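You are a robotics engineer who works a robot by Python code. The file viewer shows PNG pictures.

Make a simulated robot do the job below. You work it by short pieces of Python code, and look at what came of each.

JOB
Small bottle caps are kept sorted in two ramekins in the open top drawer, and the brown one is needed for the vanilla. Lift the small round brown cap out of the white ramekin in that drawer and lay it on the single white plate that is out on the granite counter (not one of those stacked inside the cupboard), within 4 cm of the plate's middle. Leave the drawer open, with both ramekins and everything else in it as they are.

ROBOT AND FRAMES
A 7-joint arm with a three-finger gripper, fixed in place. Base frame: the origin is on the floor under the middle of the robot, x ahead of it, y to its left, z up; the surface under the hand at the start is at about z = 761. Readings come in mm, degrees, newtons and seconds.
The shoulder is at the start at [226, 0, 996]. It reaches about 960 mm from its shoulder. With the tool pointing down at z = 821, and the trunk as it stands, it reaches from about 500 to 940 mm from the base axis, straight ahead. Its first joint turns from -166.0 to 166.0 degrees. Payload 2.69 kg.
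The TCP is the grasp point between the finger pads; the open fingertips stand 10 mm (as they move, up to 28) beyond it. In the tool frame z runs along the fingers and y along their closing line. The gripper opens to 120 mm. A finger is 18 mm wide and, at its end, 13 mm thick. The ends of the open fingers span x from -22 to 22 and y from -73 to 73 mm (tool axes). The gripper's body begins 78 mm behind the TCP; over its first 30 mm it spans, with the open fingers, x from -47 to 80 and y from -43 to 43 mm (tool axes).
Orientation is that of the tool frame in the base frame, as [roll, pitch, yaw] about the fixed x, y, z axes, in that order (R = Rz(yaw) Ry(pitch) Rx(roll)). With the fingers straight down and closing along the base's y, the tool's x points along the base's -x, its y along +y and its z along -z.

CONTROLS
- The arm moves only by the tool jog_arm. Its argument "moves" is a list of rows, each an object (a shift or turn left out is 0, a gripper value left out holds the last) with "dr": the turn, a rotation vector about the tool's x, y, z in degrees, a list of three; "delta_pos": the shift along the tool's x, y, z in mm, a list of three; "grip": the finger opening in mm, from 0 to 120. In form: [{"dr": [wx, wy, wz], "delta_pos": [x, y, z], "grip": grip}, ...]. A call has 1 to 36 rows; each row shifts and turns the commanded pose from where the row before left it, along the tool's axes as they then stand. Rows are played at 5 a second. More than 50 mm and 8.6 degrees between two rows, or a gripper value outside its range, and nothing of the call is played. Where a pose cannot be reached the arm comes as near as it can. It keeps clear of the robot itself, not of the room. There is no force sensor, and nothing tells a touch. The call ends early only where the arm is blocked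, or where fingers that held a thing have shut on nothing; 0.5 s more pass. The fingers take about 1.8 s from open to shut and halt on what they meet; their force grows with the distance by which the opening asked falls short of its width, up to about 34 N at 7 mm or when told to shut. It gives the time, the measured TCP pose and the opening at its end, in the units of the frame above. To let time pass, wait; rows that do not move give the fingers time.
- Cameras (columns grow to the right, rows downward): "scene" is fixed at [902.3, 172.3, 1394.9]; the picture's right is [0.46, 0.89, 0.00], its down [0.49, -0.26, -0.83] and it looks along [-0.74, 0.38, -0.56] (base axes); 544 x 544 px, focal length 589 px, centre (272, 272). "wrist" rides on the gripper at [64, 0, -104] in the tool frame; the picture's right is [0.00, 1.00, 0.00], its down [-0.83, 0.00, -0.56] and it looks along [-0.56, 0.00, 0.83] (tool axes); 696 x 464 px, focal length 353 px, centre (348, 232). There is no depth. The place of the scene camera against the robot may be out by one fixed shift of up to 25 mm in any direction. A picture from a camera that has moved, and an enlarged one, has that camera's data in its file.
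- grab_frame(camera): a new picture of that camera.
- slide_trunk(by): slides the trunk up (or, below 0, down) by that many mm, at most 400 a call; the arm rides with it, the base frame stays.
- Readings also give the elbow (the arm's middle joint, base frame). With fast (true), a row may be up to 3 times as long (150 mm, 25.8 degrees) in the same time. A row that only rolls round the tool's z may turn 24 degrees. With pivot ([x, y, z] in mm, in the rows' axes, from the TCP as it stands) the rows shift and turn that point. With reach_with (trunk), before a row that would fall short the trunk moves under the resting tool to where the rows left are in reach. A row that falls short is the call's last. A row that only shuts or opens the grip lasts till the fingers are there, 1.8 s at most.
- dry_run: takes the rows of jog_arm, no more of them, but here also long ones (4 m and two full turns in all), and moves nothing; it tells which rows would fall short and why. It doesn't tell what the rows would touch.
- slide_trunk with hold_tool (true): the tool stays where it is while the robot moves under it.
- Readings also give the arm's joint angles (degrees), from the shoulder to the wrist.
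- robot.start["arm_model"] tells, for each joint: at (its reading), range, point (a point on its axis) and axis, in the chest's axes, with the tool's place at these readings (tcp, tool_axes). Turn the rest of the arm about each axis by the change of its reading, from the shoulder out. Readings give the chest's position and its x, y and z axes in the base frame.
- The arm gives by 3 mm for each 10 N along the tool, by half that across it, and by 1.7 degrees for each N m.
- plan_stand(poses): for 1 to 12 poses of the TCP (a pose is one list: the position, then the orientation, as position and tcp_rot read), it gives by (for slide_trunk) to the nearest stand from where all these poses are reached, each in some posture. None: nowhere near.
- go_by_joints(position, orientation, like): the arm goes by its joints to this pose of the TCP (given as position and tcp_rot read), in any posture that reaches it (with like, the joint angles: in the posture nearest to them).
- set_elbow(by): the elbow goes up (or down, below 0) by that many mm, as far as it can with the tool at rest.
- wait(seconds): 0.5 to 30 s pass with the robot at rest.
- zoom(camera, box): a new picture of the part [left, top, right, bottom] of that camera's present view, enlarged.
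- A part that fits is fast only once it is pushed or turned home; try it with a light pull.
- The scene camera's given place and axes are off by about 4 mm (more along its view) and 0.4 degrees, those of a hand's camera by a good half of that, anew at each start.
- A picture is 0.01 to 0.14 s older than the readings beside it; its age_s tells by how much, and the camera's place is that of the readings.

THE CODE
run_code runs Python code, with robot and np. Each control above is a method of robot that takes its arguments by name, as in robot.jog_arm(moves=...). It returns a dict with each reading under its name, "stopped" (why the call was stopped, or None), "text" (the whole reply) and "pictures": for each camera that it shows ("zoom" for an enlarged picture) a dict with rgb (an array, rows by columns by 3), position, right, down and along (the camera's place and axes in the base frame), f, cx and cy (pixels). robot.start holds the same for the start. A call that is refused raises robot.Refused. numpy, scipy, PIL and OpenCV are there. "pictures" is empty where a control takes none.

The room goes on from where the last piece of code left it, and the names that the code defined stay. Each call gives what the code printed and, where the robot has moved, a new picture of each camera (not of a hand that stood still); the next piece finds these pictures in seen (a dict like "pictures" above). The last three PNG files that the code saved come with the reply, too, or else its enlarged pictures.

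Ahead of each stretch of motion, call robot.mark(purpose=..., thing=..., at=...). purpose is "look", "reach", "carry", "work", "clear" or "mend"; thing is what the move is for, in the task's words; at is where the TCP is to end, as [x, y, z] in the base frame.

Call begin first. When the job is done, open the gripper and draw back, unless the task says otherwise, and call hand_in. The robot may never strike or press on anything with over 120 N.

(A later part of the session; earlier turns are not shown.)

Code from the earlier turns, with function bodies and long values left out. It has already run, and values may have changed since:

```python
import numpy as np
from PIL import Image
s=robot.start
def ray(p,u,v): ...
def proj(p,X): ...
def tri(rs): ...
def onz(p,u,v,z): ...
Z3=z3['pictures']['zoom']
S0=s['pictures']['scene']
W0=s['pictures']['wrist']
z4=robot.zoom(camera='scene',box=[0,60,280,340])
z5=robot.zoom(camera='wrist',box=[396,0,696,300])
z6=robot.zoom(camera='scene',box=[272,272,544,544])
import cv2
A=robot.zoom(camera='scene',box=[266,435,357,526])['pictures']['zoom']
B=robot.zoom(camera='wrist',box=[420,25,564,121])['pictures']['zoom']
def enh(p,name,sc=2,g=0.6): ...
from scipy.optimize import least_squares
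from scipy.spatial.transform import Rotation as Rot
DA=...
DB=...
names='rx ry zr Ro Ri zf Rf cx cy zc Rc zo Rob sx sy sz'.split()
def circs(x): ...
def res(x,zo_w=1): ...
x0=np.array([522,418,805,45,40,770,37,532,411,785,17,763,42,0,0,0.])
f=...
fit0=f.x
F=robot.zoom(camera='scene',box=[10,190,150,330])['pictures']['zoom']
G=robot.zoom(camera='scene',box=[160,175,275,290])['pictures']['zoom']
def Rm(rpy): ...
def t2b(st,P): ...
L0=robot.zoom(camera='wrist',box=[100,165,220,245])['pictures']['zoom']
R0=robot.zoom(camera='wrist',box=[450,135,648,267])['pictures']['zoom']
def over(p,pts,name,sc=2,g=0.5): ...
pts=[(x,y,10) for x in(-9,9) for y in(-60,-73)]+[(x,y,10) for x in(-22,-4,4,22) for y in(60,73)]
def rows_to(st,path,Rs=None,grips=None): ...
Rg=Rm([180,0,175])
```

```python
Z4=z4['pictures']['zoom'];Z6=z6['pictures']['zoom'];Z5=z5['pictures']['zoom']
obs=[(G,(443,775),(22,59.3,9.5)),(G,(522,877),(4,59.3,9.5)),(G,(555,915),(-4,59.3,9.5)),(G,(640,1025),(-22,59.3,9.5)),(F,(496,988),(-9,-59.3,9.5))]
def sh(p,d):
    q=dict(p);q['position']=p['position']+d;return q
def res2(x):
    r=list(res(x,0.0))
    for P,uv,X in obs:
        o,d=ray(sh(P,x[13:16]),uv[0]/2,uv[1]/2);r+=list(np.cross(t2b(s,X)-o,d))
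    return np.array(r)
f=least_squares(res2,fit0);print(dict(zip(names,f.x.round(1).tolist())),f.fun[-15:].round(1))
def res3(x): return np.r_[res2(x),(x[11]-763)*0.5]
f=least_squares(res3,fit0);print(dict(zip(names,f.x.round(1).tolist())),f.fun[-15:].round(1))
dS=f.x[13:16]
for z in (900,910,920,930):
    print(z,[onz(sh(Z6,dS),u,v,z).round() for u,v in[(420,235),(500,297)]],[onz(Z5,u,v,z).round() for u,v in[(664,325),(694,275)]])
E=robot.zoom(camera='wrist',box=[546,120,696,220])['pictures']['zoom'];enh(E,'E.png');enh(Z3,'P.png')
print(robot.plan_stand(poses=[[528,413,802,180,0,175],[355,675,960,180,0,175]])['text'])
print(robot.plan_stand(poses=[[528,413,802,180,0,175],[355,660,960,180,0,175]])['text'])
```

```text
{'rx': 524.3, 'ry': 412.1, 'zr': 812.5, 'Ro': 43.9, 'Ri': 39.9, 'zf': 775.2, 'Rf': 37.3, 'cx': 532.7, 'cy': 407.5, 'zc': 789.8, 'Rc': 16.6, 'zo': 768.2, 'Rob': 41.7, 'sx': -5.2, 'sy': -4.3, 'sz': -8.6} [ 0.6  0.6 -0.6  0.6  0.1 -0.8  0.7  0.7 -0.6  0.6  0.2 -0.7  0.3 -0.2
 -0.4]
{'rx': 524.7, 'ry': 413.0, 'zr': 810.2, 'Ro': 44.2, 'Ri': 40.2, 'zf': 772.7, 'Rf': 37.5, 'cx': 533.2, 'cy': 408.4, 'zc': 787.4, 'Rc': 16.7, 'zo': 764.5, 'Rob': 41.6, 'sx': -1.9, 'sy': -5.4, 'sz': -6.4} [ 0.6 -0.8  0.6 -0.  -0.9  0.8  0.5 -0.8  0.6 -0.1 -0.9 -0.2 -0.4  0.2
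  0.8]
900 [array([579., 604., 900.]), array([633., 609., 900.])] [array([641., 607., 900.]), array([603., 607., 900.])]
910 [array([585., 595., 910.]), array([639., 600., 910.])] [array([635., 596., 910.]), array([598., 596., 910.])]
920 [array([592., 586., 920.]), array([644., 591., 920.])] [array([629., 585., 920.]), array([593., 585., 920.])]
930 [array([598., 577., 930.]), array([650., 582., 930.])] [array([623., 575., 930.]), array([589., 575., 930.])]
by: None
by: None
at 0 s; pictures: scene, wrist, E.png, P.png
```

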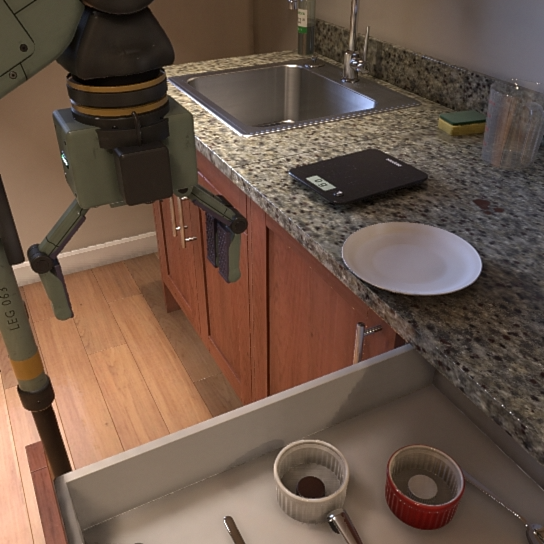

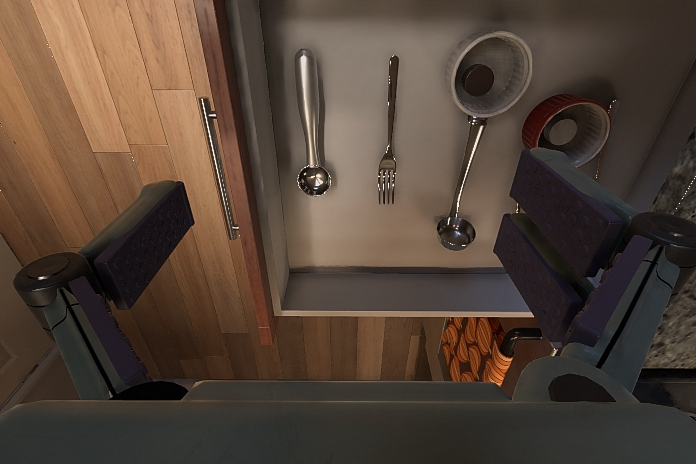

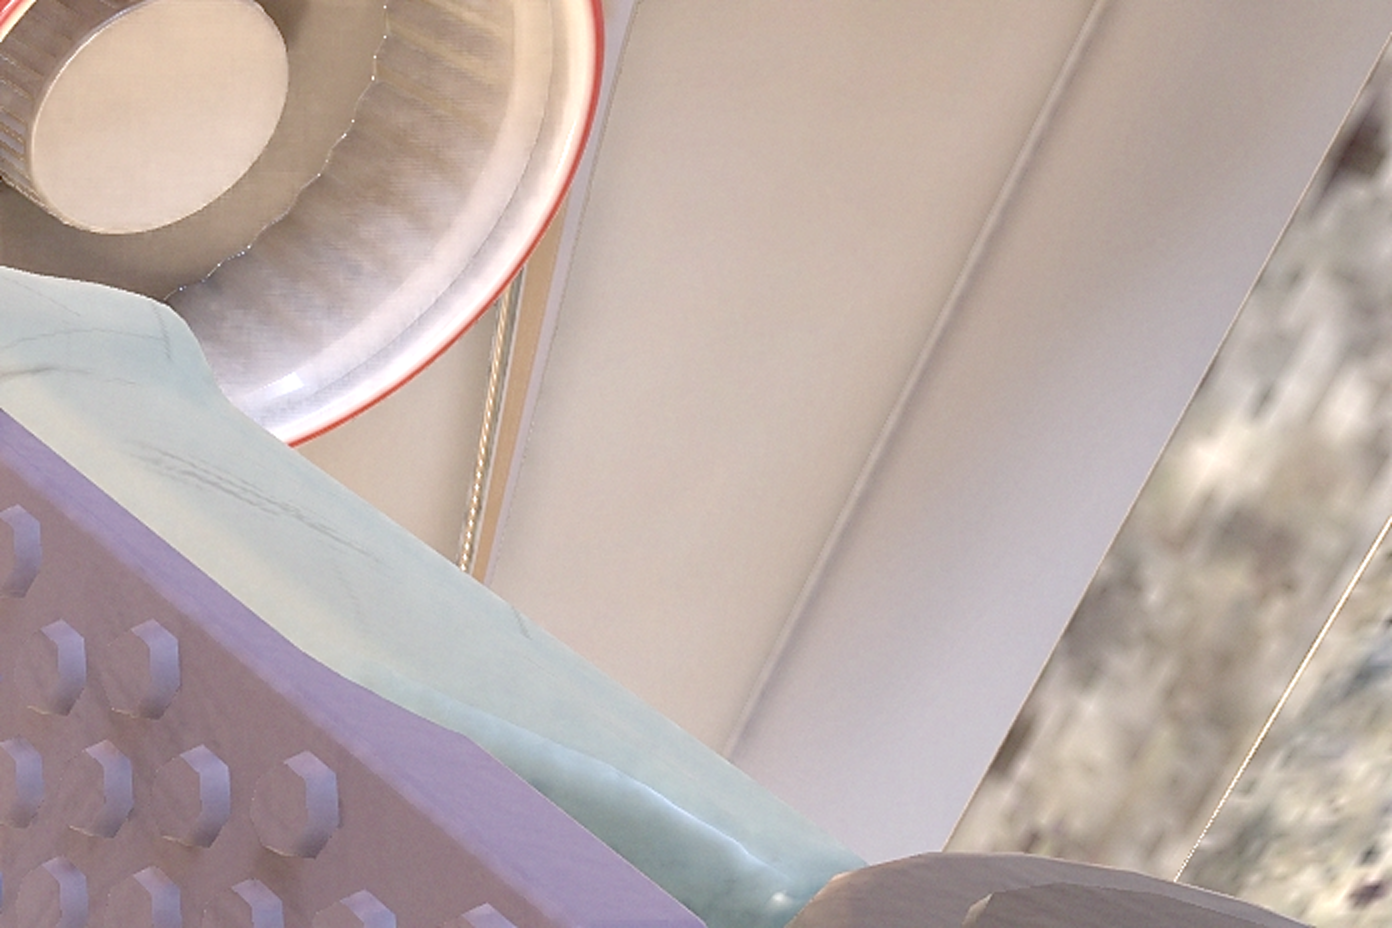

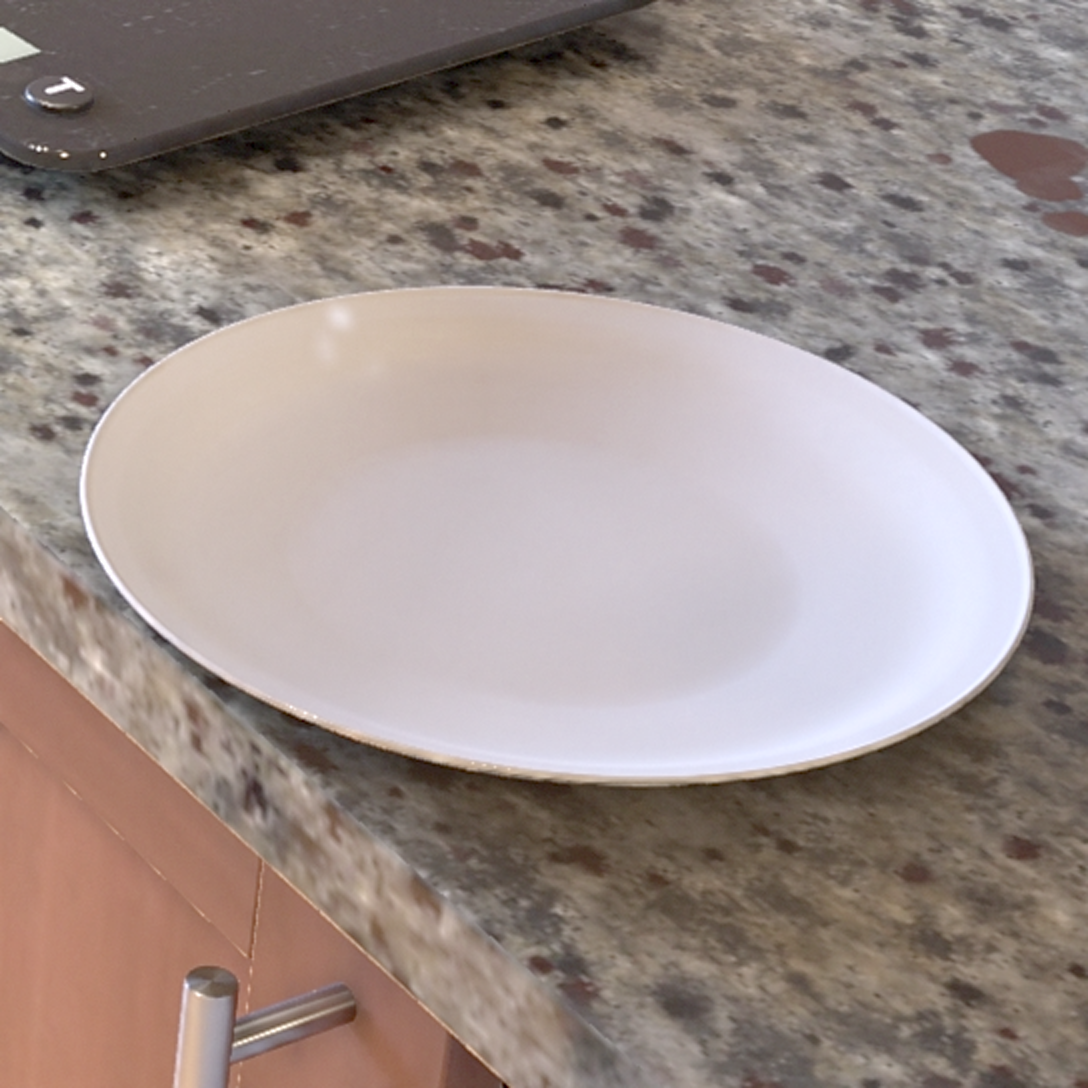

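```python
from scipy.optimize import minimize
def clear(g,yaw,w,rc,cc,Rw,Rc,th=13.3):
    R=Rm([180,0,yaw])[:2,:2]
    r=R.T@(np.array(rc)-g);c=R.T@(np.array(cc)-g)
    rects=[(-9,9,-w/2-th,-w/2),(4,22,w/2,w/2+th),(-22,-4,w/2,w/2+th)]
    wall=[Rw-max(np.hypot(x-r[0],y-r[1]) for x in q[:2] for y in q[2:]) for q in rects]
    cap=[np.hypot(np.clip(c[0],q[0],q[1])-c[0],np.clip(c[1],q[2],q[3])-c[1])-Rc for q in rects]
    return np.array(wall),np.array(cap),c
def best(rc,cc,Rw,Rc,maxoff,w=None,yaw=None):
    def un(x): return clear(x[:2],x[2] if yaw is None else yaw,x[3] if w is None else w,rc,cc,Rw,Rc)
    def con(x):
        a,b,c=un(x)
        return np.r_[a-x[4],b-x[4],maxoff-c[0],maxoff+c[0]] if w is None else np.r_[a-x[4],0.3-c[1],0.3+c[1],maxoff-c[0],maxoff+c[0]]
    o=minimize(lambda x:-x[4],[rc[0]+3,cc[1],175,36,0],constraints={'type':'ineq','fun':con},method='SLSQP')
    return o.x.round(1),[v.round(1) for v in un(o.x)]
for mo in (2,4,5,6):
    print(mo,best((524.9,413.5),(533.5,408.8),37.8,17.1,mo)); print('  ',best((524.9,413.5),(533.5,408.8),37.8,17.1,mo,w=38.5))
print([onz(sh(S0,dS),u,v,762).round() for u,v in [(100,522),(270,450),(432,385)]],[onz(sh(S0,dS),u,v,854).round() for u,v in [(66,481),(412,348)]])
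rimP=[(80,490),(110,405),(200,340),(330,297),(470,286),(620,297),(780,340),(900,400),(1000,490),(1033,580),(1000,665),(900,735),(760,772),(620,781),(460,765),(300,715),(180,650),(105,565)]
def cfit(P,pts,z,sc=2):
    X=np.array([onz(P,u/sc,v/sc,z) for u,v in pts])[:,:2]
    o=least_squares(lambda c:np.linalg.norm(X-c[:2],axis=1)-c[2],[*X.mean(0),20]);return o.x.round(2),o.fun.std().round(2)
for z in (920,930,940): print(z,cfit(sh(Z3,dS),rimP,z))
def lean(a,yaw,az=80):
    ax=np.array([np.sin(np.radians(az)),-np.cos(np.radians(az)),0])
    return Rot.from_rotvec(ax*np.radians(a)).as_matrix()@Rm([180,0,yaw])
for a in (0,4,8,12):
    print(a,robot.dry_run(moves=rows_to(s,[(528,413,880),(528,413,802),(528,413,1000),(350,680,990),(350,680,950)],[Rg]*3+[lean(a,175)]*2))['text'])
```

```text
2 (array([ 5.315e+02,  4.087e+02,  1.802e+02,  3.340e+01, -3.000e-01]), [array([-0.3,  8.2, -0.3]), array([-0.3,  0.6, -0.3]), array([-2. ,  0.1])])
   (array([531.5, 409.1, 180.1,  36. ,  -2.3]), [array([-2.3,  5.7, -2.3]), array([1.8, 3.4, 2.6]), array([-2. , -0.3])])
4 (array([5.295e+02, 4.090e+02, 1.774e+02, 3.470e+01, 2.000e-01]), [array([0.2, 6.4, 0.2]), array([0.2, 2. , 0.2]), array([-4.,  0.])])
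   (array([529.5, 409.3, 177.7,  36. ,  -1.3]), [array([-1.3,  4.5, -1.3]), array([1.8, 4. , 2.5]), array([-4. , -0.3])])
5 (array([5.285e+02, 4.092e+02, 1.760e+02, 3.520e+01, 5.000e-01]), [array([0.5, 5.4, 0.5]), array([0.5, 2.7, 0.5]), array([-5., -0.])])
   (array([528.5, 409.4, 176.5,  36. ,  -0.8]), [array([-0.8,  3.9, -0.8]), array([1.8, 4.4, 2.5]), array([-5. , -0.3])])
6 (array([527.5, 409.4, 174.5,  35.7,   0.8]), [array([0.8, 4.5, 0.8]), array([0.8, 3.4, 0.8]), array([-6.,  0.])])
   (array([ 5.275e+02,  4.096e+02,  1.753e+02,  3.600e+01, -4.000e-01]), [array([-0.4,  3.2, -0.4]), array([1.8, 4.9, 2.5]), array([-6. , -0.3])])
[array([445., 175., 762.]), array([443., 400., 762.]), array([447., 668., 762.])] [array([447., 154., 854.]), array([445., 617., 854.])]
920 (array([333.47, 691.81, 101.79]), np.float64(0.6))
930 (array([345.57, 680.61,  99.62]), np.float64(0.58))
940 (array([357.67, 669.4 ,  97.45]), np.float64(0.57))
0 would fall short: row 4 (row 4: the arm is stretched; short by 12.0 mm and 0.0 degrees; another posture of the arm reaches the last pose; with reach_with the robot looks for a place from which the rows are in reach)
4 every row is in reach
8 every row is in reach
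12 every row is in reach
at 0 s; pictures: scene, wrist
```

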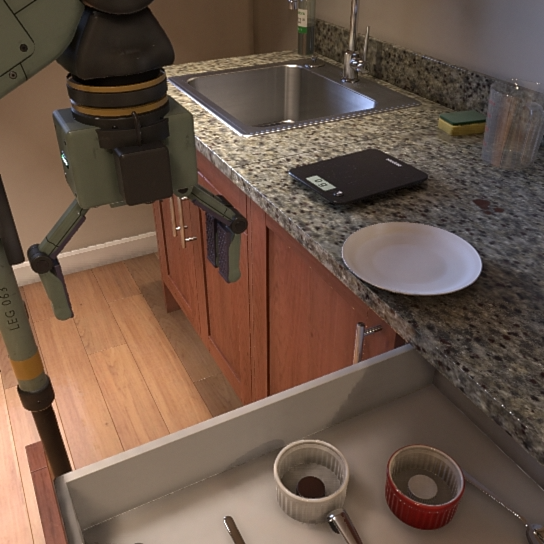

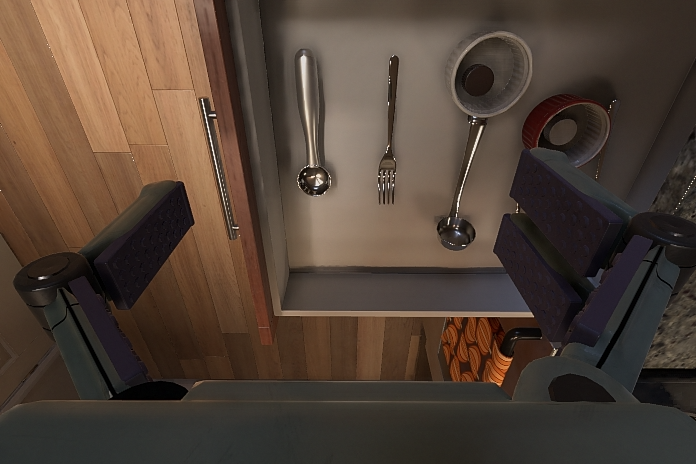

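```python
from scipy.spatial.transform import Slerp
from math import comb
def bez(P,n):
    P=np.array(P,float);m=len(P)-1
    t=np.linspace(0,1,400)
    C=sum(comb(m,i)*np.outer(t**i*(1-t)**(m-i),P[i]) for i in range(m+1))
    L=np.r_[0,np.cumsum(np.linalg.norm(np.diff(C,axis=0),axis=1))]
    u=np.arange(1,n+1)/n;u=u*u*(3-2*u)
    return np.stack([np.interp(u*L[-1],L,C[:,k]) for k in range(3)],1),u
def slerp(Ra,Rb,u): return list(Slerp([0,1],Rot.from_matrix([Ra,Rb]))(np.clip(u,0,1)).as_matrix())
tgt=[527.5,409.6,852]
path,u=bez([s['position'],[525,390,1020],[527.5,409.6,950],tgt],12)
rows=rows_to(s,path,slerp(Rm(s['tcp_rot']),Rg,u),[43]*12)
robot.mark(purpose='reach',thing='brown cap',at=[527.5,409.6,804])
r1=robot.jog_arm(moves=rows);print(r1['text'])
W1=robot.zoom(camera='wrist',box=[183,50,513,270])['pictures']['zoom']
S1=robot.zoom(camera='scene',box=[240,385,385,530])['pictures']['zoom']
enh(W1,'W1.png');enh(S1,'S1.png');
```

```text
clock: 2.9
position: [527.9, 410.5, 851.3]
tcp_rot: [-180.0, -0.1, 174.8]
width: 42.8
joint angles: [-2.7, 103.1, -87.7, 99.8, -76.6, 89.9, -72.1]
elbow: [573.9, 53.9, 1079.6]
joints allow a turn about the tool's z of: [250.0, -100.0]
trunk travel left (down, up): [-573.0, 41.0]
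chest position: [125.6, 0.1, 995.8]
chest axes: [[1.0, 0.0, 0.0], [0.0, 1.0, 0.0001], [0.0, -0.0001, 1.0]]
at 3 s; pictures: scene, wrist, W1.png, S1.png
```

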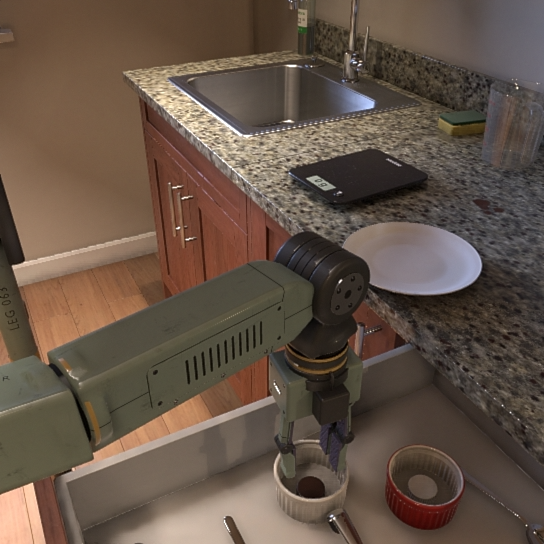

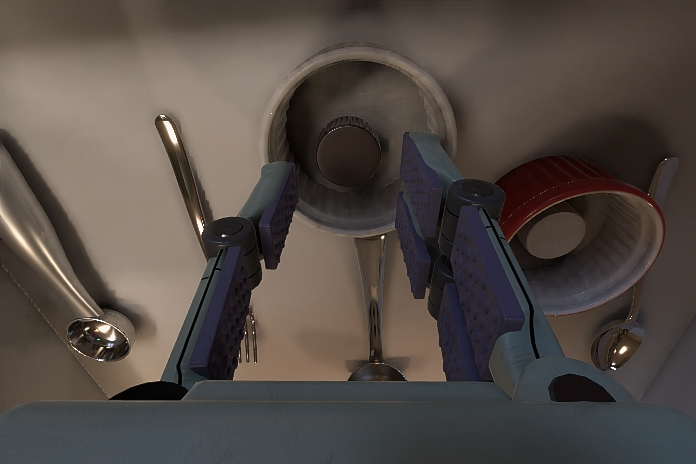

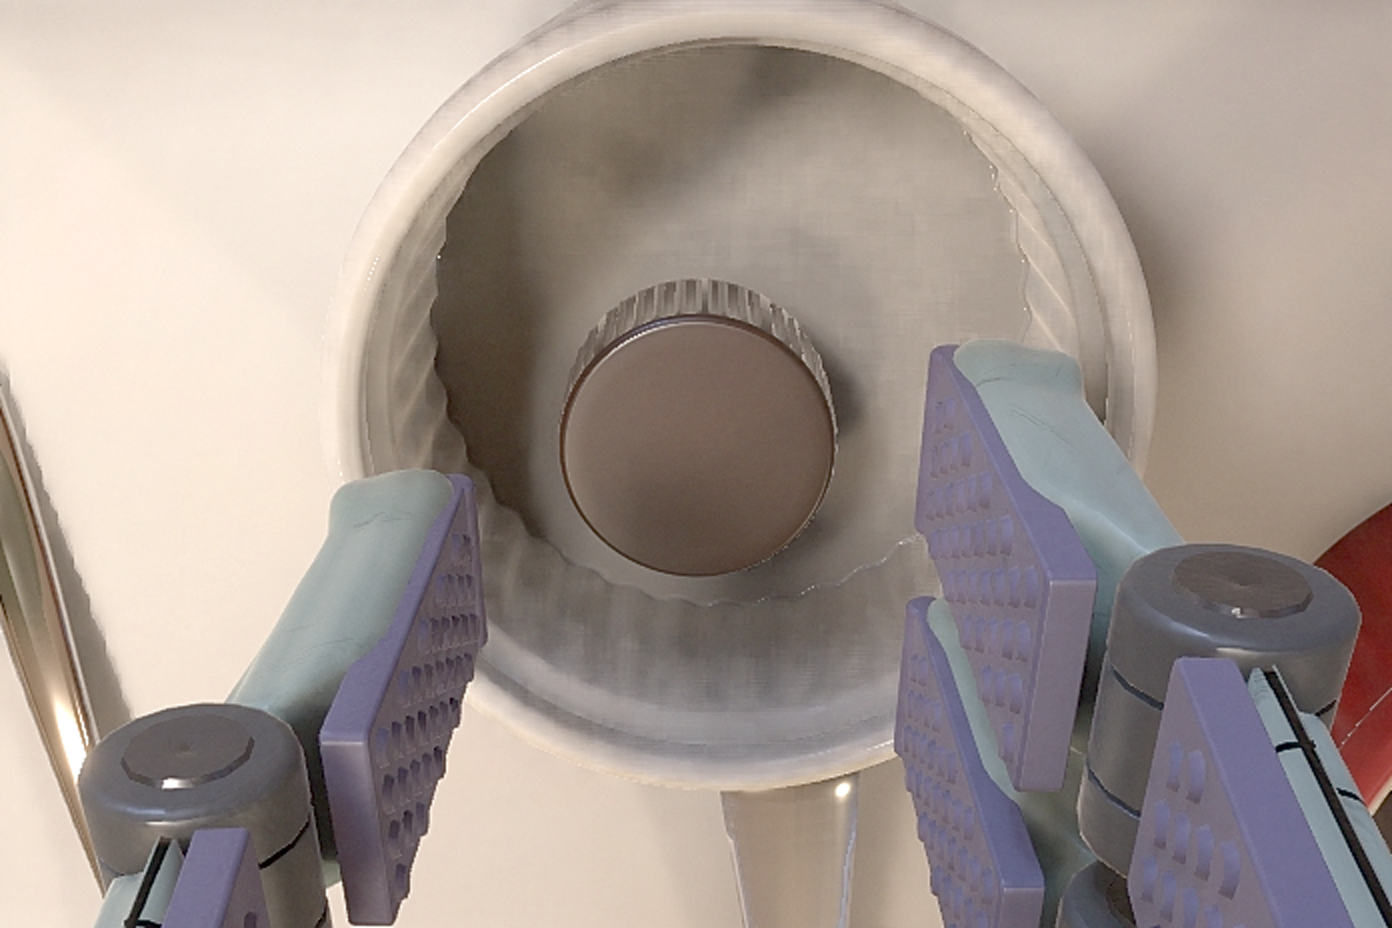

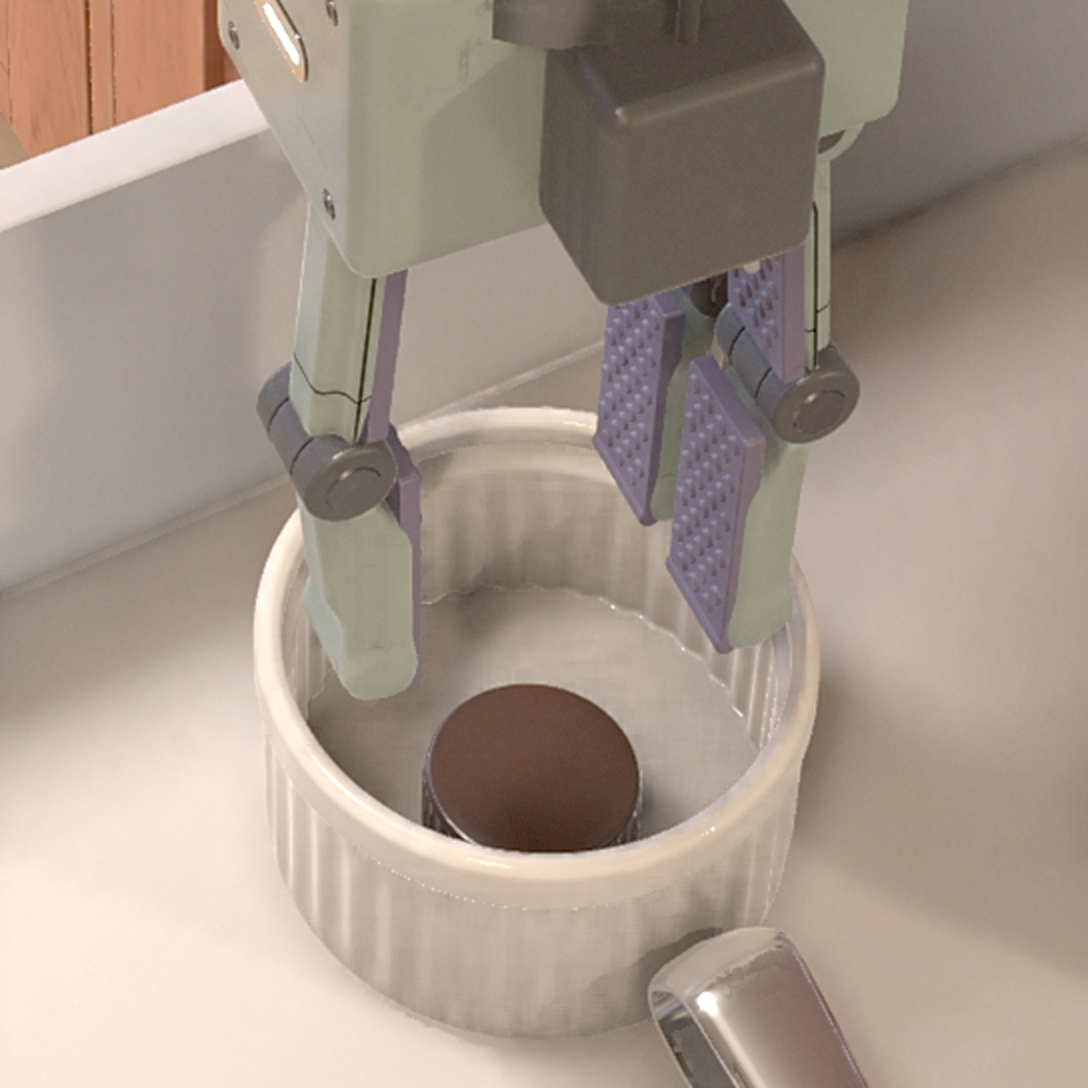

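```python
DW1=dict(ro=[(327,400),(340,280),(385,180),(450,100),(1000,75),(1080,165),(1135,270),(1156,380),(1148,465),(890,760),(800,783),(720,790),(620,778),(530,745),(470,705)],
ri=[(360,410),(368,320),(410,210),(480,125),(560,75),(660,43),(750,37),(850,52),(940,92),(1020,162),(1080,250),(1113,350),(1116,420)],
fl=[(440,260),(434,330),(447,400),(470,460),(520,520),(560,555),(620,588),(700,604),(780,598),(850,578),(910,540),(1028,320),(1020,250),(997,180)],
ct=[(560,440),(575,385),(625,335),(700,314),(770,332),(818,380),(836,445),(820,505),(770,557),(700,577),(630,558),(578,505)],
cb=[(700,279),(640,290),(590,330),(760,292),(805,330)])
states=[s,r1]
views=[(A,None,DA),(B,0,DB),(W1,1,DW1)]
# (picture, wrist-state index or None, state index, uv, x, side)
tips=[(G,None,0,(443,775),22,1),(G,None,0,(522,877),4,1),(G,None,0,(555,915),-4,1),(G,None,0,(640,1025),-22,1),(F,None,0,(496,988),-9,-1),
(L0,0,0,(968,197),9,-1),(L0,0,0,(1097,690),-9,-1),(R0,0,0,(510,103),22,1),(R0,0,0,(418,432),4,1),(R0,0,0,(378,556),-4,1),(R0,0,0,(303,825),-22,1),
(W1,1,1,(472,478),9,-1),(W1,1,1,(487,640),-9,-1),(W1,1,1,(932,348),22,1),(W1,1,1,(916,530),4,1),(W1,1,1,(908,600),-4,1),(W1,1,1,(895,752),-22,1),
(S1,None,1,(594,443),22,1),(S1,None,1,(645,524),4,1),(S1,None,1,(668,566),-4,1),(S1,None,1,(720,652),-22,1),(S1,None,1,(422,680),-9,-1)]
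def rv(v): return Rot.from_rotvec(v,degrees=True).as_matrix()
def pose(x,i):
    e=x[26+8*i:34+8*i];st=states[i]
    return np.array(st['position'])+e[:3],rv(e[3:6])@Rm(st['tcp_rot']),e[6],st['width']+e[7]
def cam(x,P,i):
    q=dict(P)
    if i is None:
        q['position']=P['position']+x[13:16];M=rv(x[16:19])
    else:
        st=states[i];R=Rm(st['tcp_rot']);p,R2,_,_=pose(x,i)
        q['position']=p+R2@(R.T@(P['position']-st['position'])+x[19:22]);M=R2@rv(x[22:25])@R.T
    for k in('right','down','along'):q[k]=M@P[k]
    return q
def resB(x):
    C=circs(x);r=[]
    for P,i,D in views:
        Q=cam(x,P,i)
        for k,pts in D.items():
            c=C[k];sg=0.6 if k in('ro','ri','ob') else 0.3
            for u,v in pts:
                X=onz(Q,u/2,v/2,c[2]);r.append((np.hypot(X[0]-c[0],X[1]-c[1])-c[3])/sg)
    for P,i,j,uv,tx,sd in tips:
        p,R,ext,w=pose(x,j);o,d=ray(cam(x,P,i),uv[0]/2,uv[1]/2)
        tx=tx+{22:-.3,4:.3,-4:-.3,-22:.3,9:-.3,-9:.3}[tx]
        r+=list(np.cross(p+R@[tx,sd*(w/2-x[25]),ext]-o,d)/0.3)
    r+=list(x[13:16]/12)+list(x[16:19]/0.3)+list(x[19:22]/1.5)+list(x[22:25]/0.2)+[x[25]/1,(x[32]-9.6)/0.5]
    for i in range(len(states)):
        e=x[26+8*i:34+8*i];r+=list(e[:3]/0.4)+list(e[3:6]/0.12)+[e[7]/0.3]
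    return np.array(r)
def solve(x0):
    f=least_squares(resB,x0);x=f.x;sd=np.sqrt(np.diag(np.linalg.inv(f.jac.T@f.jac)))
    print({n:(round(float(a),1),round(float(b),1)) for n,a,b in zip(names,x,sd)},'rms',f.fun.std().round(2))
    print('scene rot',x[16:19].round(2),'wrist',x[19:25].round(2),'lip',x[25].round(2));print(x[26:].reshape(-1,8).round(2));return x
xb=solve(np.r_[fit0,np.zeros(10),[0]*6,9.6,0,[0]*6,27.5,0])
for mo in (5,6,7):
    for w in (37,38,39):print(mo,w,best(xb[:2],xb[7:9],xb[6]+0.2,xb[10]+0.3,mo,w=w))
T1=robot.zoom(camera='wrist',box=[370,115,487,193])['pictures']['zoom'];enh(T1,'T1.png')
T2=robot.zoom(camera='scene',box=[265,425,356,516])['pictures']['zoom'];enh(T2,'T2.png',g=1);
```

```text
{'rx': (523.3, 0.4), 'ry': (414.7, 0.4), 'zr': (806.5, 0.8), 'Ro': (44.5, 0.2), 'Ri': (40.6, 0.1), 'zf': (768.7, 0.9), 'Rf': (37.9, 0.1), 'cx': (531.9, 0.4), 'cy': (409.9, 0.4), 'zc': (783.5, 0.8), 'Rc': (16.9, 0.1), 'zo': (762.1, 1.2), 'Rob': (42.7, 0.4), 'sx': (0.2, 1.7), 'sy': (-8.2, 1.5), 'sz': (-7.3, 1.2)} rms 0.82
scene rot [ 0.07  0.18 -0.3 ] wrist [ 1.73  0.06 -3.02  0.18  0.11  0.01] lip -0.19
[[ 1.400e-01  3.300e-01 -2.300e-01  6.000e-02 -1.000e-02  5.000e-02
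   9.920e+00 -9.000e-02]
 [-1.400e-01 -3.200e-01  2.300e-01  7.000e-02  3.000e-02 -2.000e-02
   2.799e+01  1.000e-01]]
5 37 (array([5.269e+02, 4.105e+02, 1.769e+02, 3.600e+01, 1.000e-01]), [array([0.1, 4.8, 0.1]), array([1. , 3.6, 1.6]), array([-5. , -0.3])])
5 38 (array([ 5.269e+02,  4.105e+02,  1.765e+02,  3.600e+01, -4.000e-01]), [array([-0.4,  4.4, -0.4]), array([1.5, 4.1, 2.1]), array([-5. , -0.3])])
5 39 (array([526.9, 410.6, 176.2,  36. ,  -0.8]), [array([-0.8,  3.9, -0.8]), array([2. , 4.5, 2.6]), array([-5. , -0.3])])
6 37 (array([5.259e+02, 4.107e+02, 1.757e+02, 3.600e+01, 5.000e-01]), [array([0.5, 4.2, 0.5]), array([1. , 4.1, 1.6]), array([-6. , -0.3])])
6 38 (array([5.259e+02, 4.107e+02, 1.753e+02, 3.600e+01, 1.000e-01]), [array([0.1, 3.7, 0.1]), array([1.5, 4.5, 2.1]), array([-6. , -0.3])])
6 39 (array([ 5.259e+02,  4.108e+02,  1.750e+02,  3.600e+01, -3.000e-01]), [array([-0.3,  3.3, -0.3]), array([2. , 5. , 2.6]), array([-6. , -0.3])])
7 37 (array([525. , 410.9, 174.5,  36. ,   1. ]), [array([1. , 3.5, 1. ]), array([1. , 4.6, 1.6]), array([-7. , -0.3])])
7 38 (array([525. , 410.9, 174.1,  36. ,   0.6]), [array([0.6, 3.1, 0.6]), array([1.5, 5. , 2.1]), array([-7. , -0.3])])
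7 39 (array([5.250e+02, 4.110e+02, 1.738e+02, 3.600e+01, 1.000e-01]), [array([0.1, 2.6, 0.1]), array([2. , 5.5, 2.6]), array([-7. , -0.3])])
at 3 s; pictures: T1.png, T2.png
```

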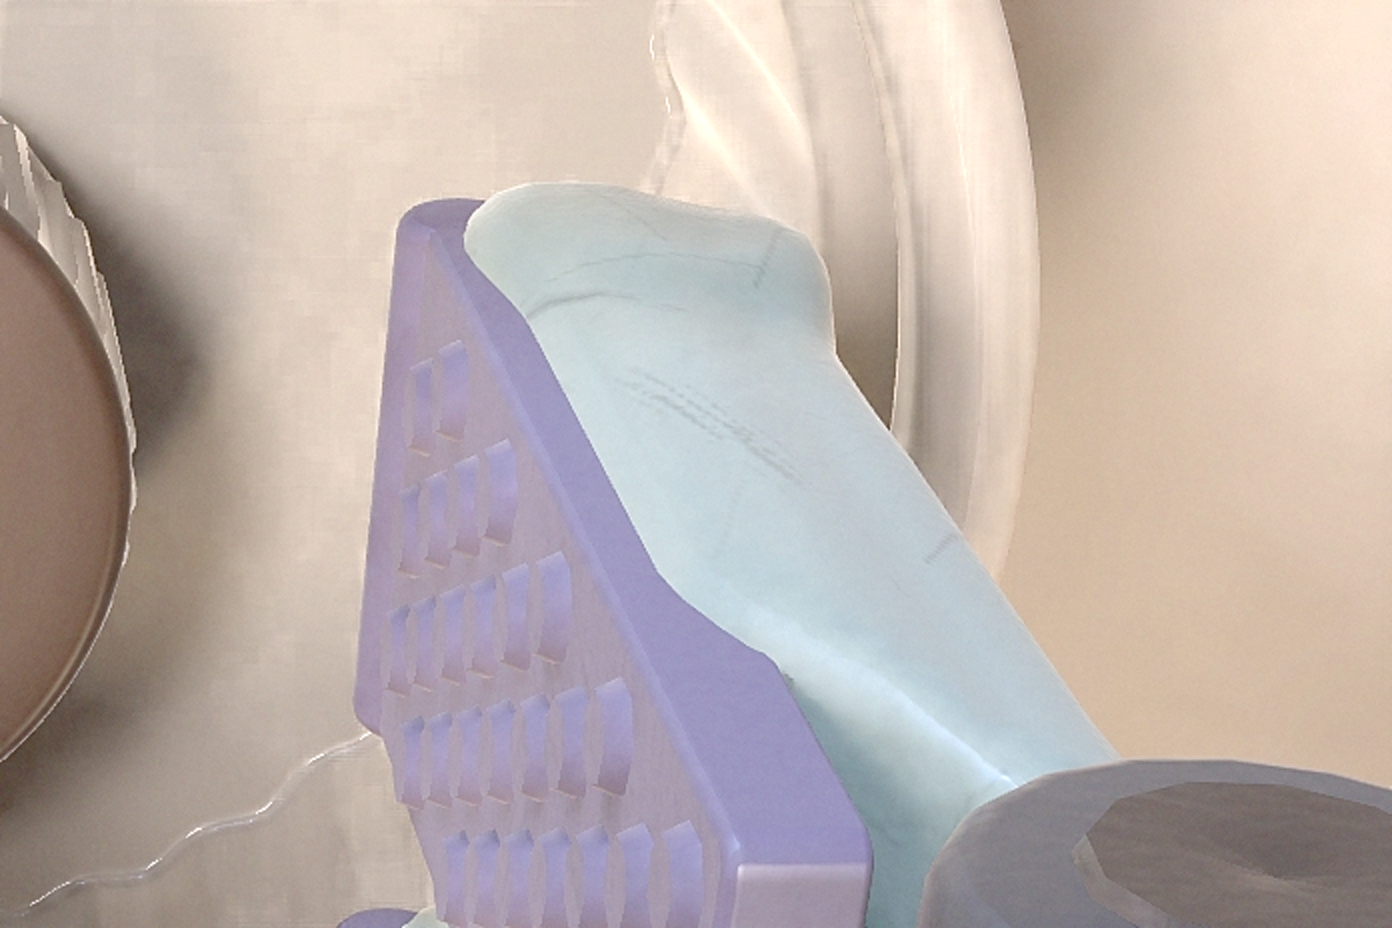

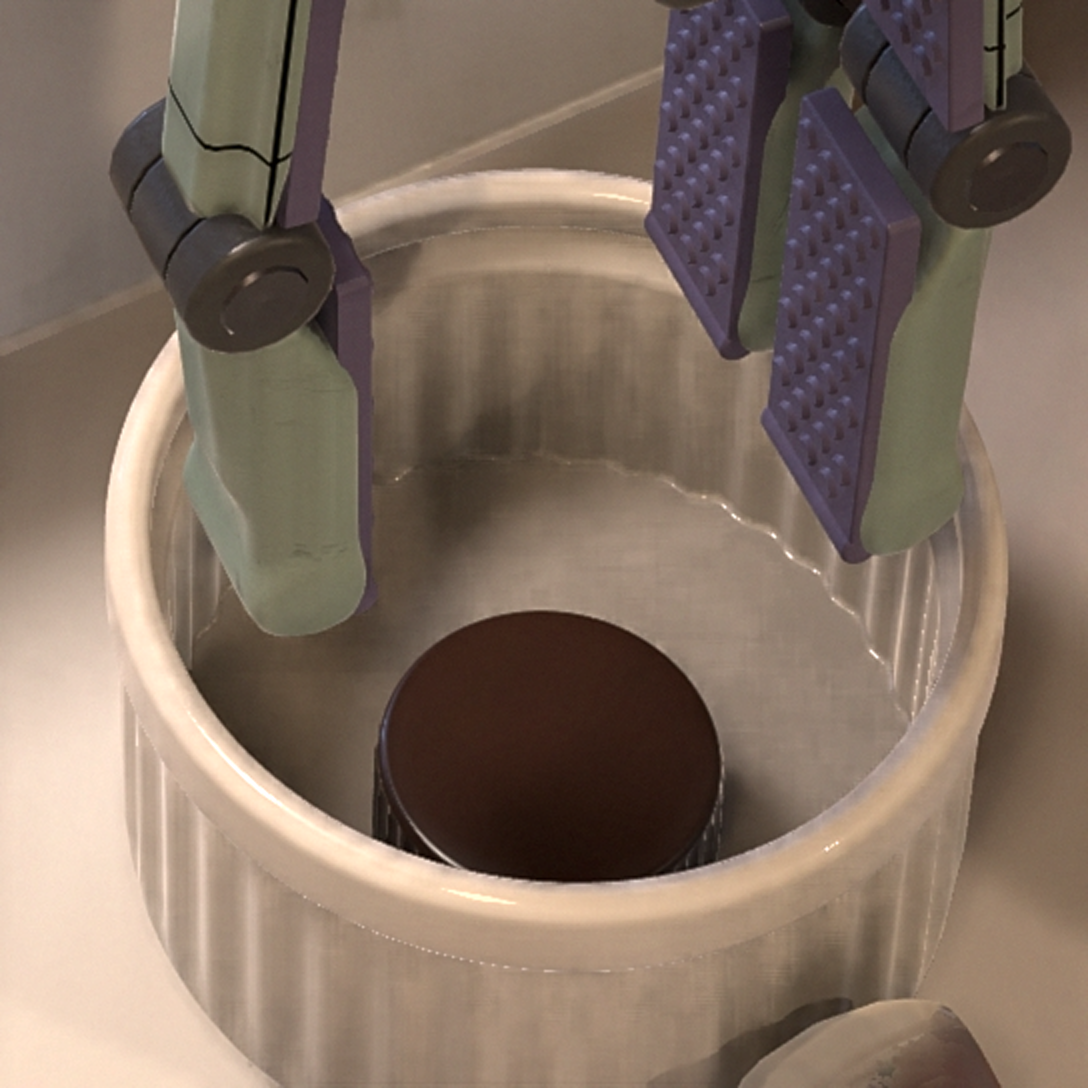

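```python
def est(x,i):
    p,R,_,_=pose(x,i);return {'position':p,'tcp_rot':Rot.from_matrix(R).as_euler('xyz',degrees=True)}
e1=est(xb,1)
path,u=bez([e1['position'],[526,410.5,843],[526,410.5,835],[526,410.5,815]],5)
r2=robot.jog_arm(moves=rows_to(e1,path,None,[38]*5));print(r2['text'])
W2=robot.zoom(camera='wrist',box=[183,80,543,320])['pictures']['zoom']
S2=robot.zoom(camera='scene',box=[266,435,357,526])['pictures']['zoom']
enh(W2,'W2.png');enh(S2,'S2.png');
```

```text
clock: 4.3
position: [526.5, 409.1, 813.9]
tcp_rot: [-180.0, -0.1, 174.8]
width: 37.8
joint angles: [-2.7, 100.6, -90.8, 101.3, -79.6, 87.2, -71.2]
elbow: [581.0, 50.6, 1064.5]
joints allow a turn about the tool's z of: [250.0, -100.0]
trunk travel left (down, up): [-573.0, 41.0]
chest position: [125.7, 0.2, 995.8]
chest axes: [[1.0, 0.0, -0.0001], [0.0, 1.0, -0.0001], [0.0001, 0.0001, 1.0]]
at 4 s; pictures: scene, wrist, W2.png, S2.png
```

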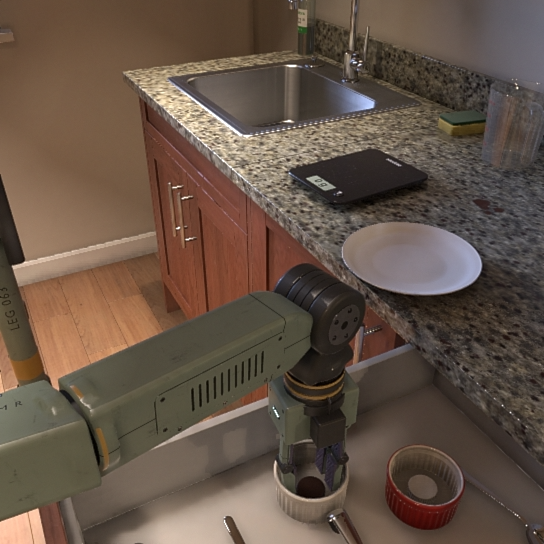

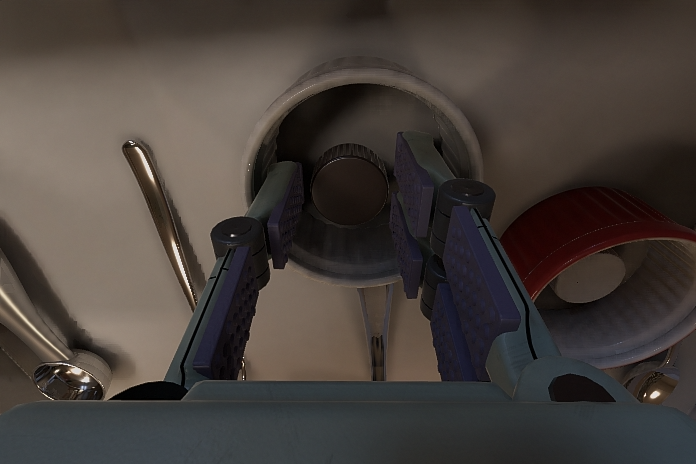

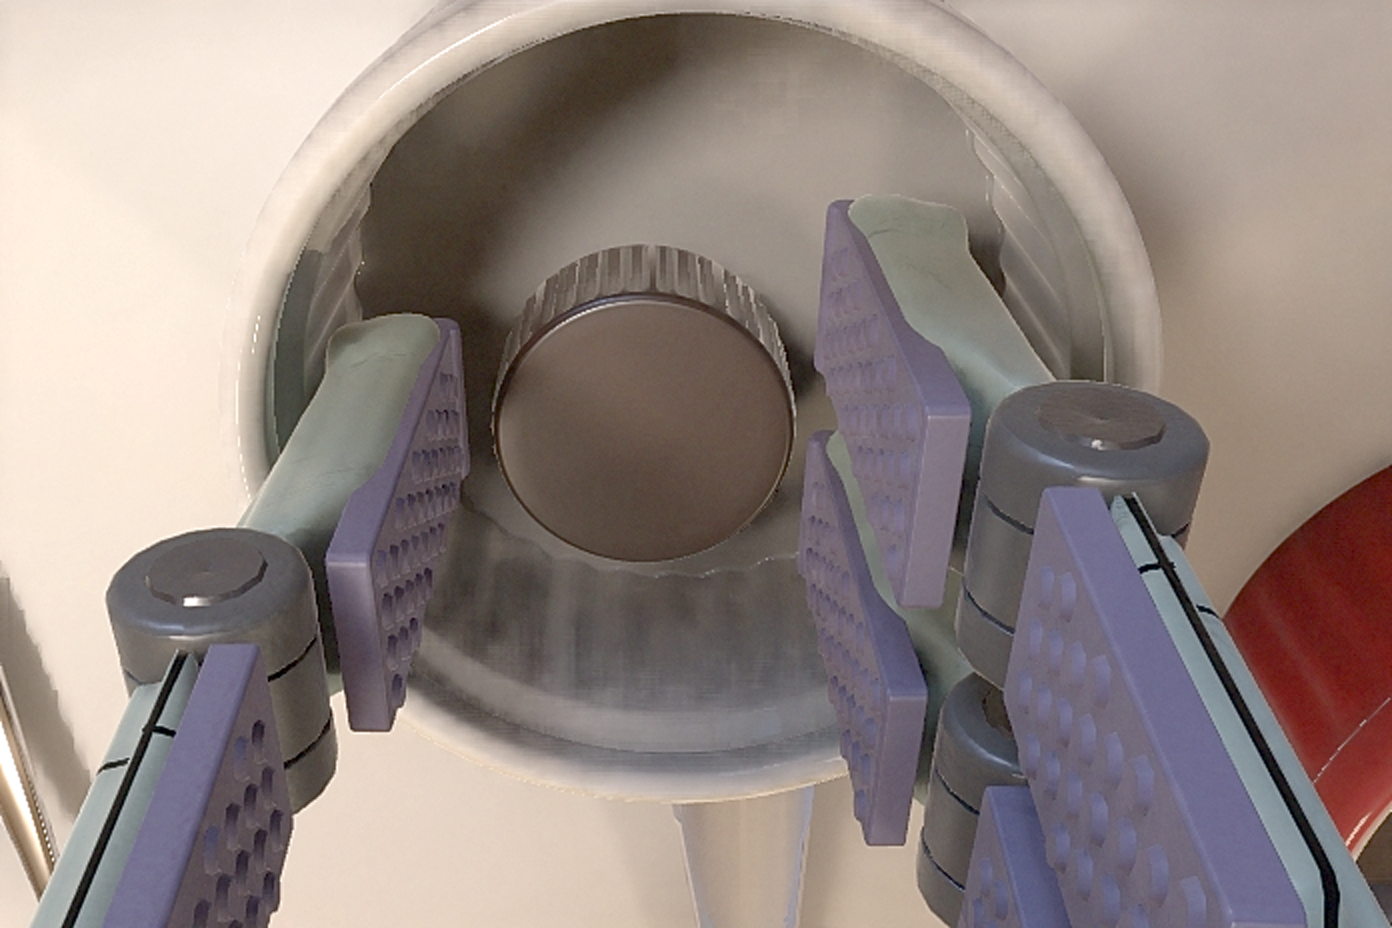

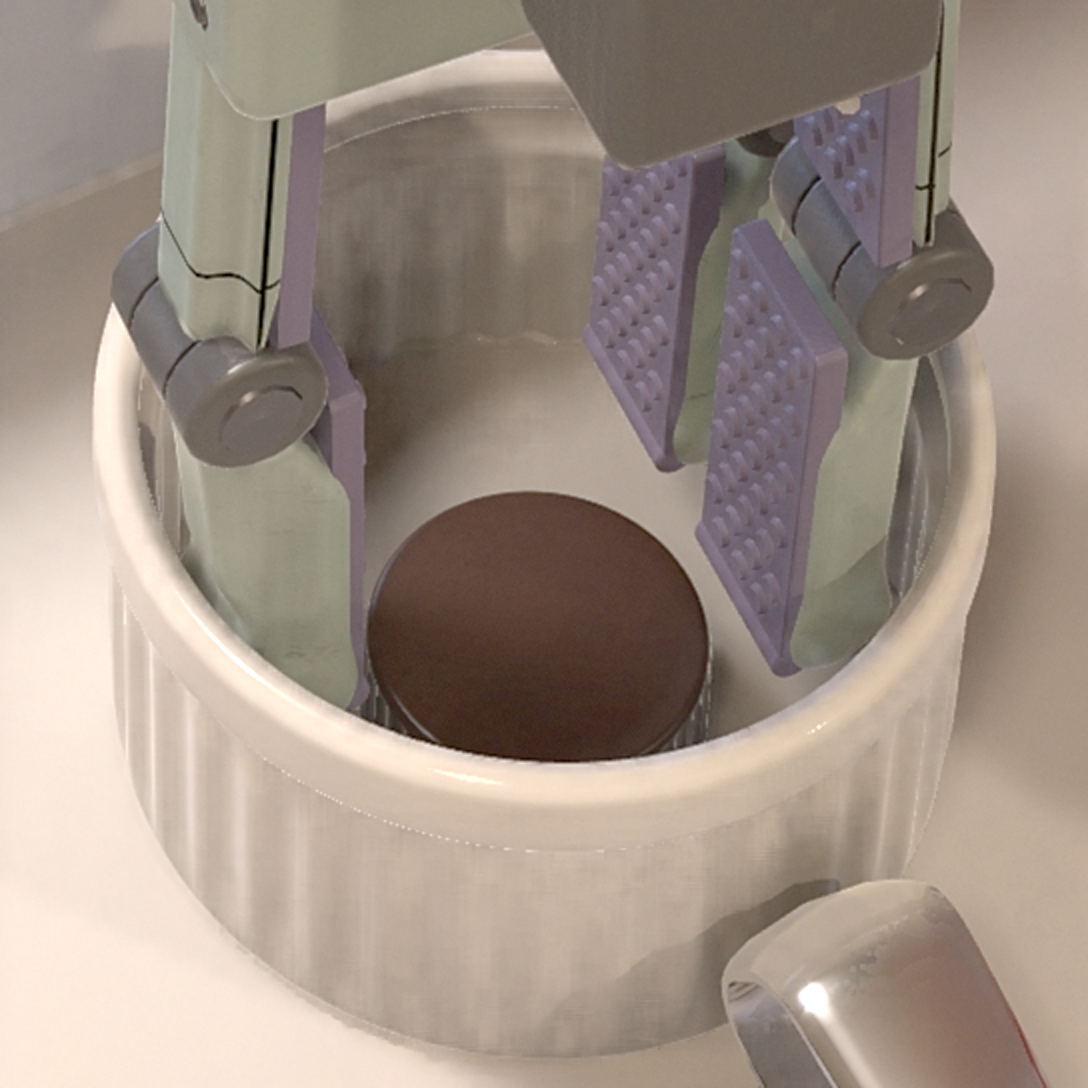

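```python
r3=robot.jog_arm(moves=[{'delta_pos':[0,0.8,3]},{'delta_pos':[0,0.2,6]},{'delta_pos':[0,0,3.7]},{},{'grip':28.5}]);print(r3['text'])
W3=robot.zoom(camera='wrist',box=[183,80,543,320])['pictures']['zoom']
S3=robot.zoom(camera='scene',box=[266,435,357,526])['pictures']['zoom']
enh(W3,'W3.png');enh(S3,'S3.png');
```

```text
clock: 6.3
position: [526.6, 411.5, 801.4]
tcp_rot: [-180.0, -0.1, 174.9]
width: 34.0
joint angles: [-3.0, 99.7, -91.9, 101.3, -80.8, 86.2, -71.0]
elbow: [580.2, 51.6, 1056.4]
joints allow a turn about the tool's z of: [250.0, -100.0]
trunk travel left (down, up): [-573.0, 41.0]
chest position: [125.6, 0.2, 995.8]
chest axes: [[1.0, 0.0, 0.0], [0.0, 1.0, 0.0], [0.0, 0.0, 1.0]]
at 6 s; pictures: scene, wrist, W3.png, S3.png
```

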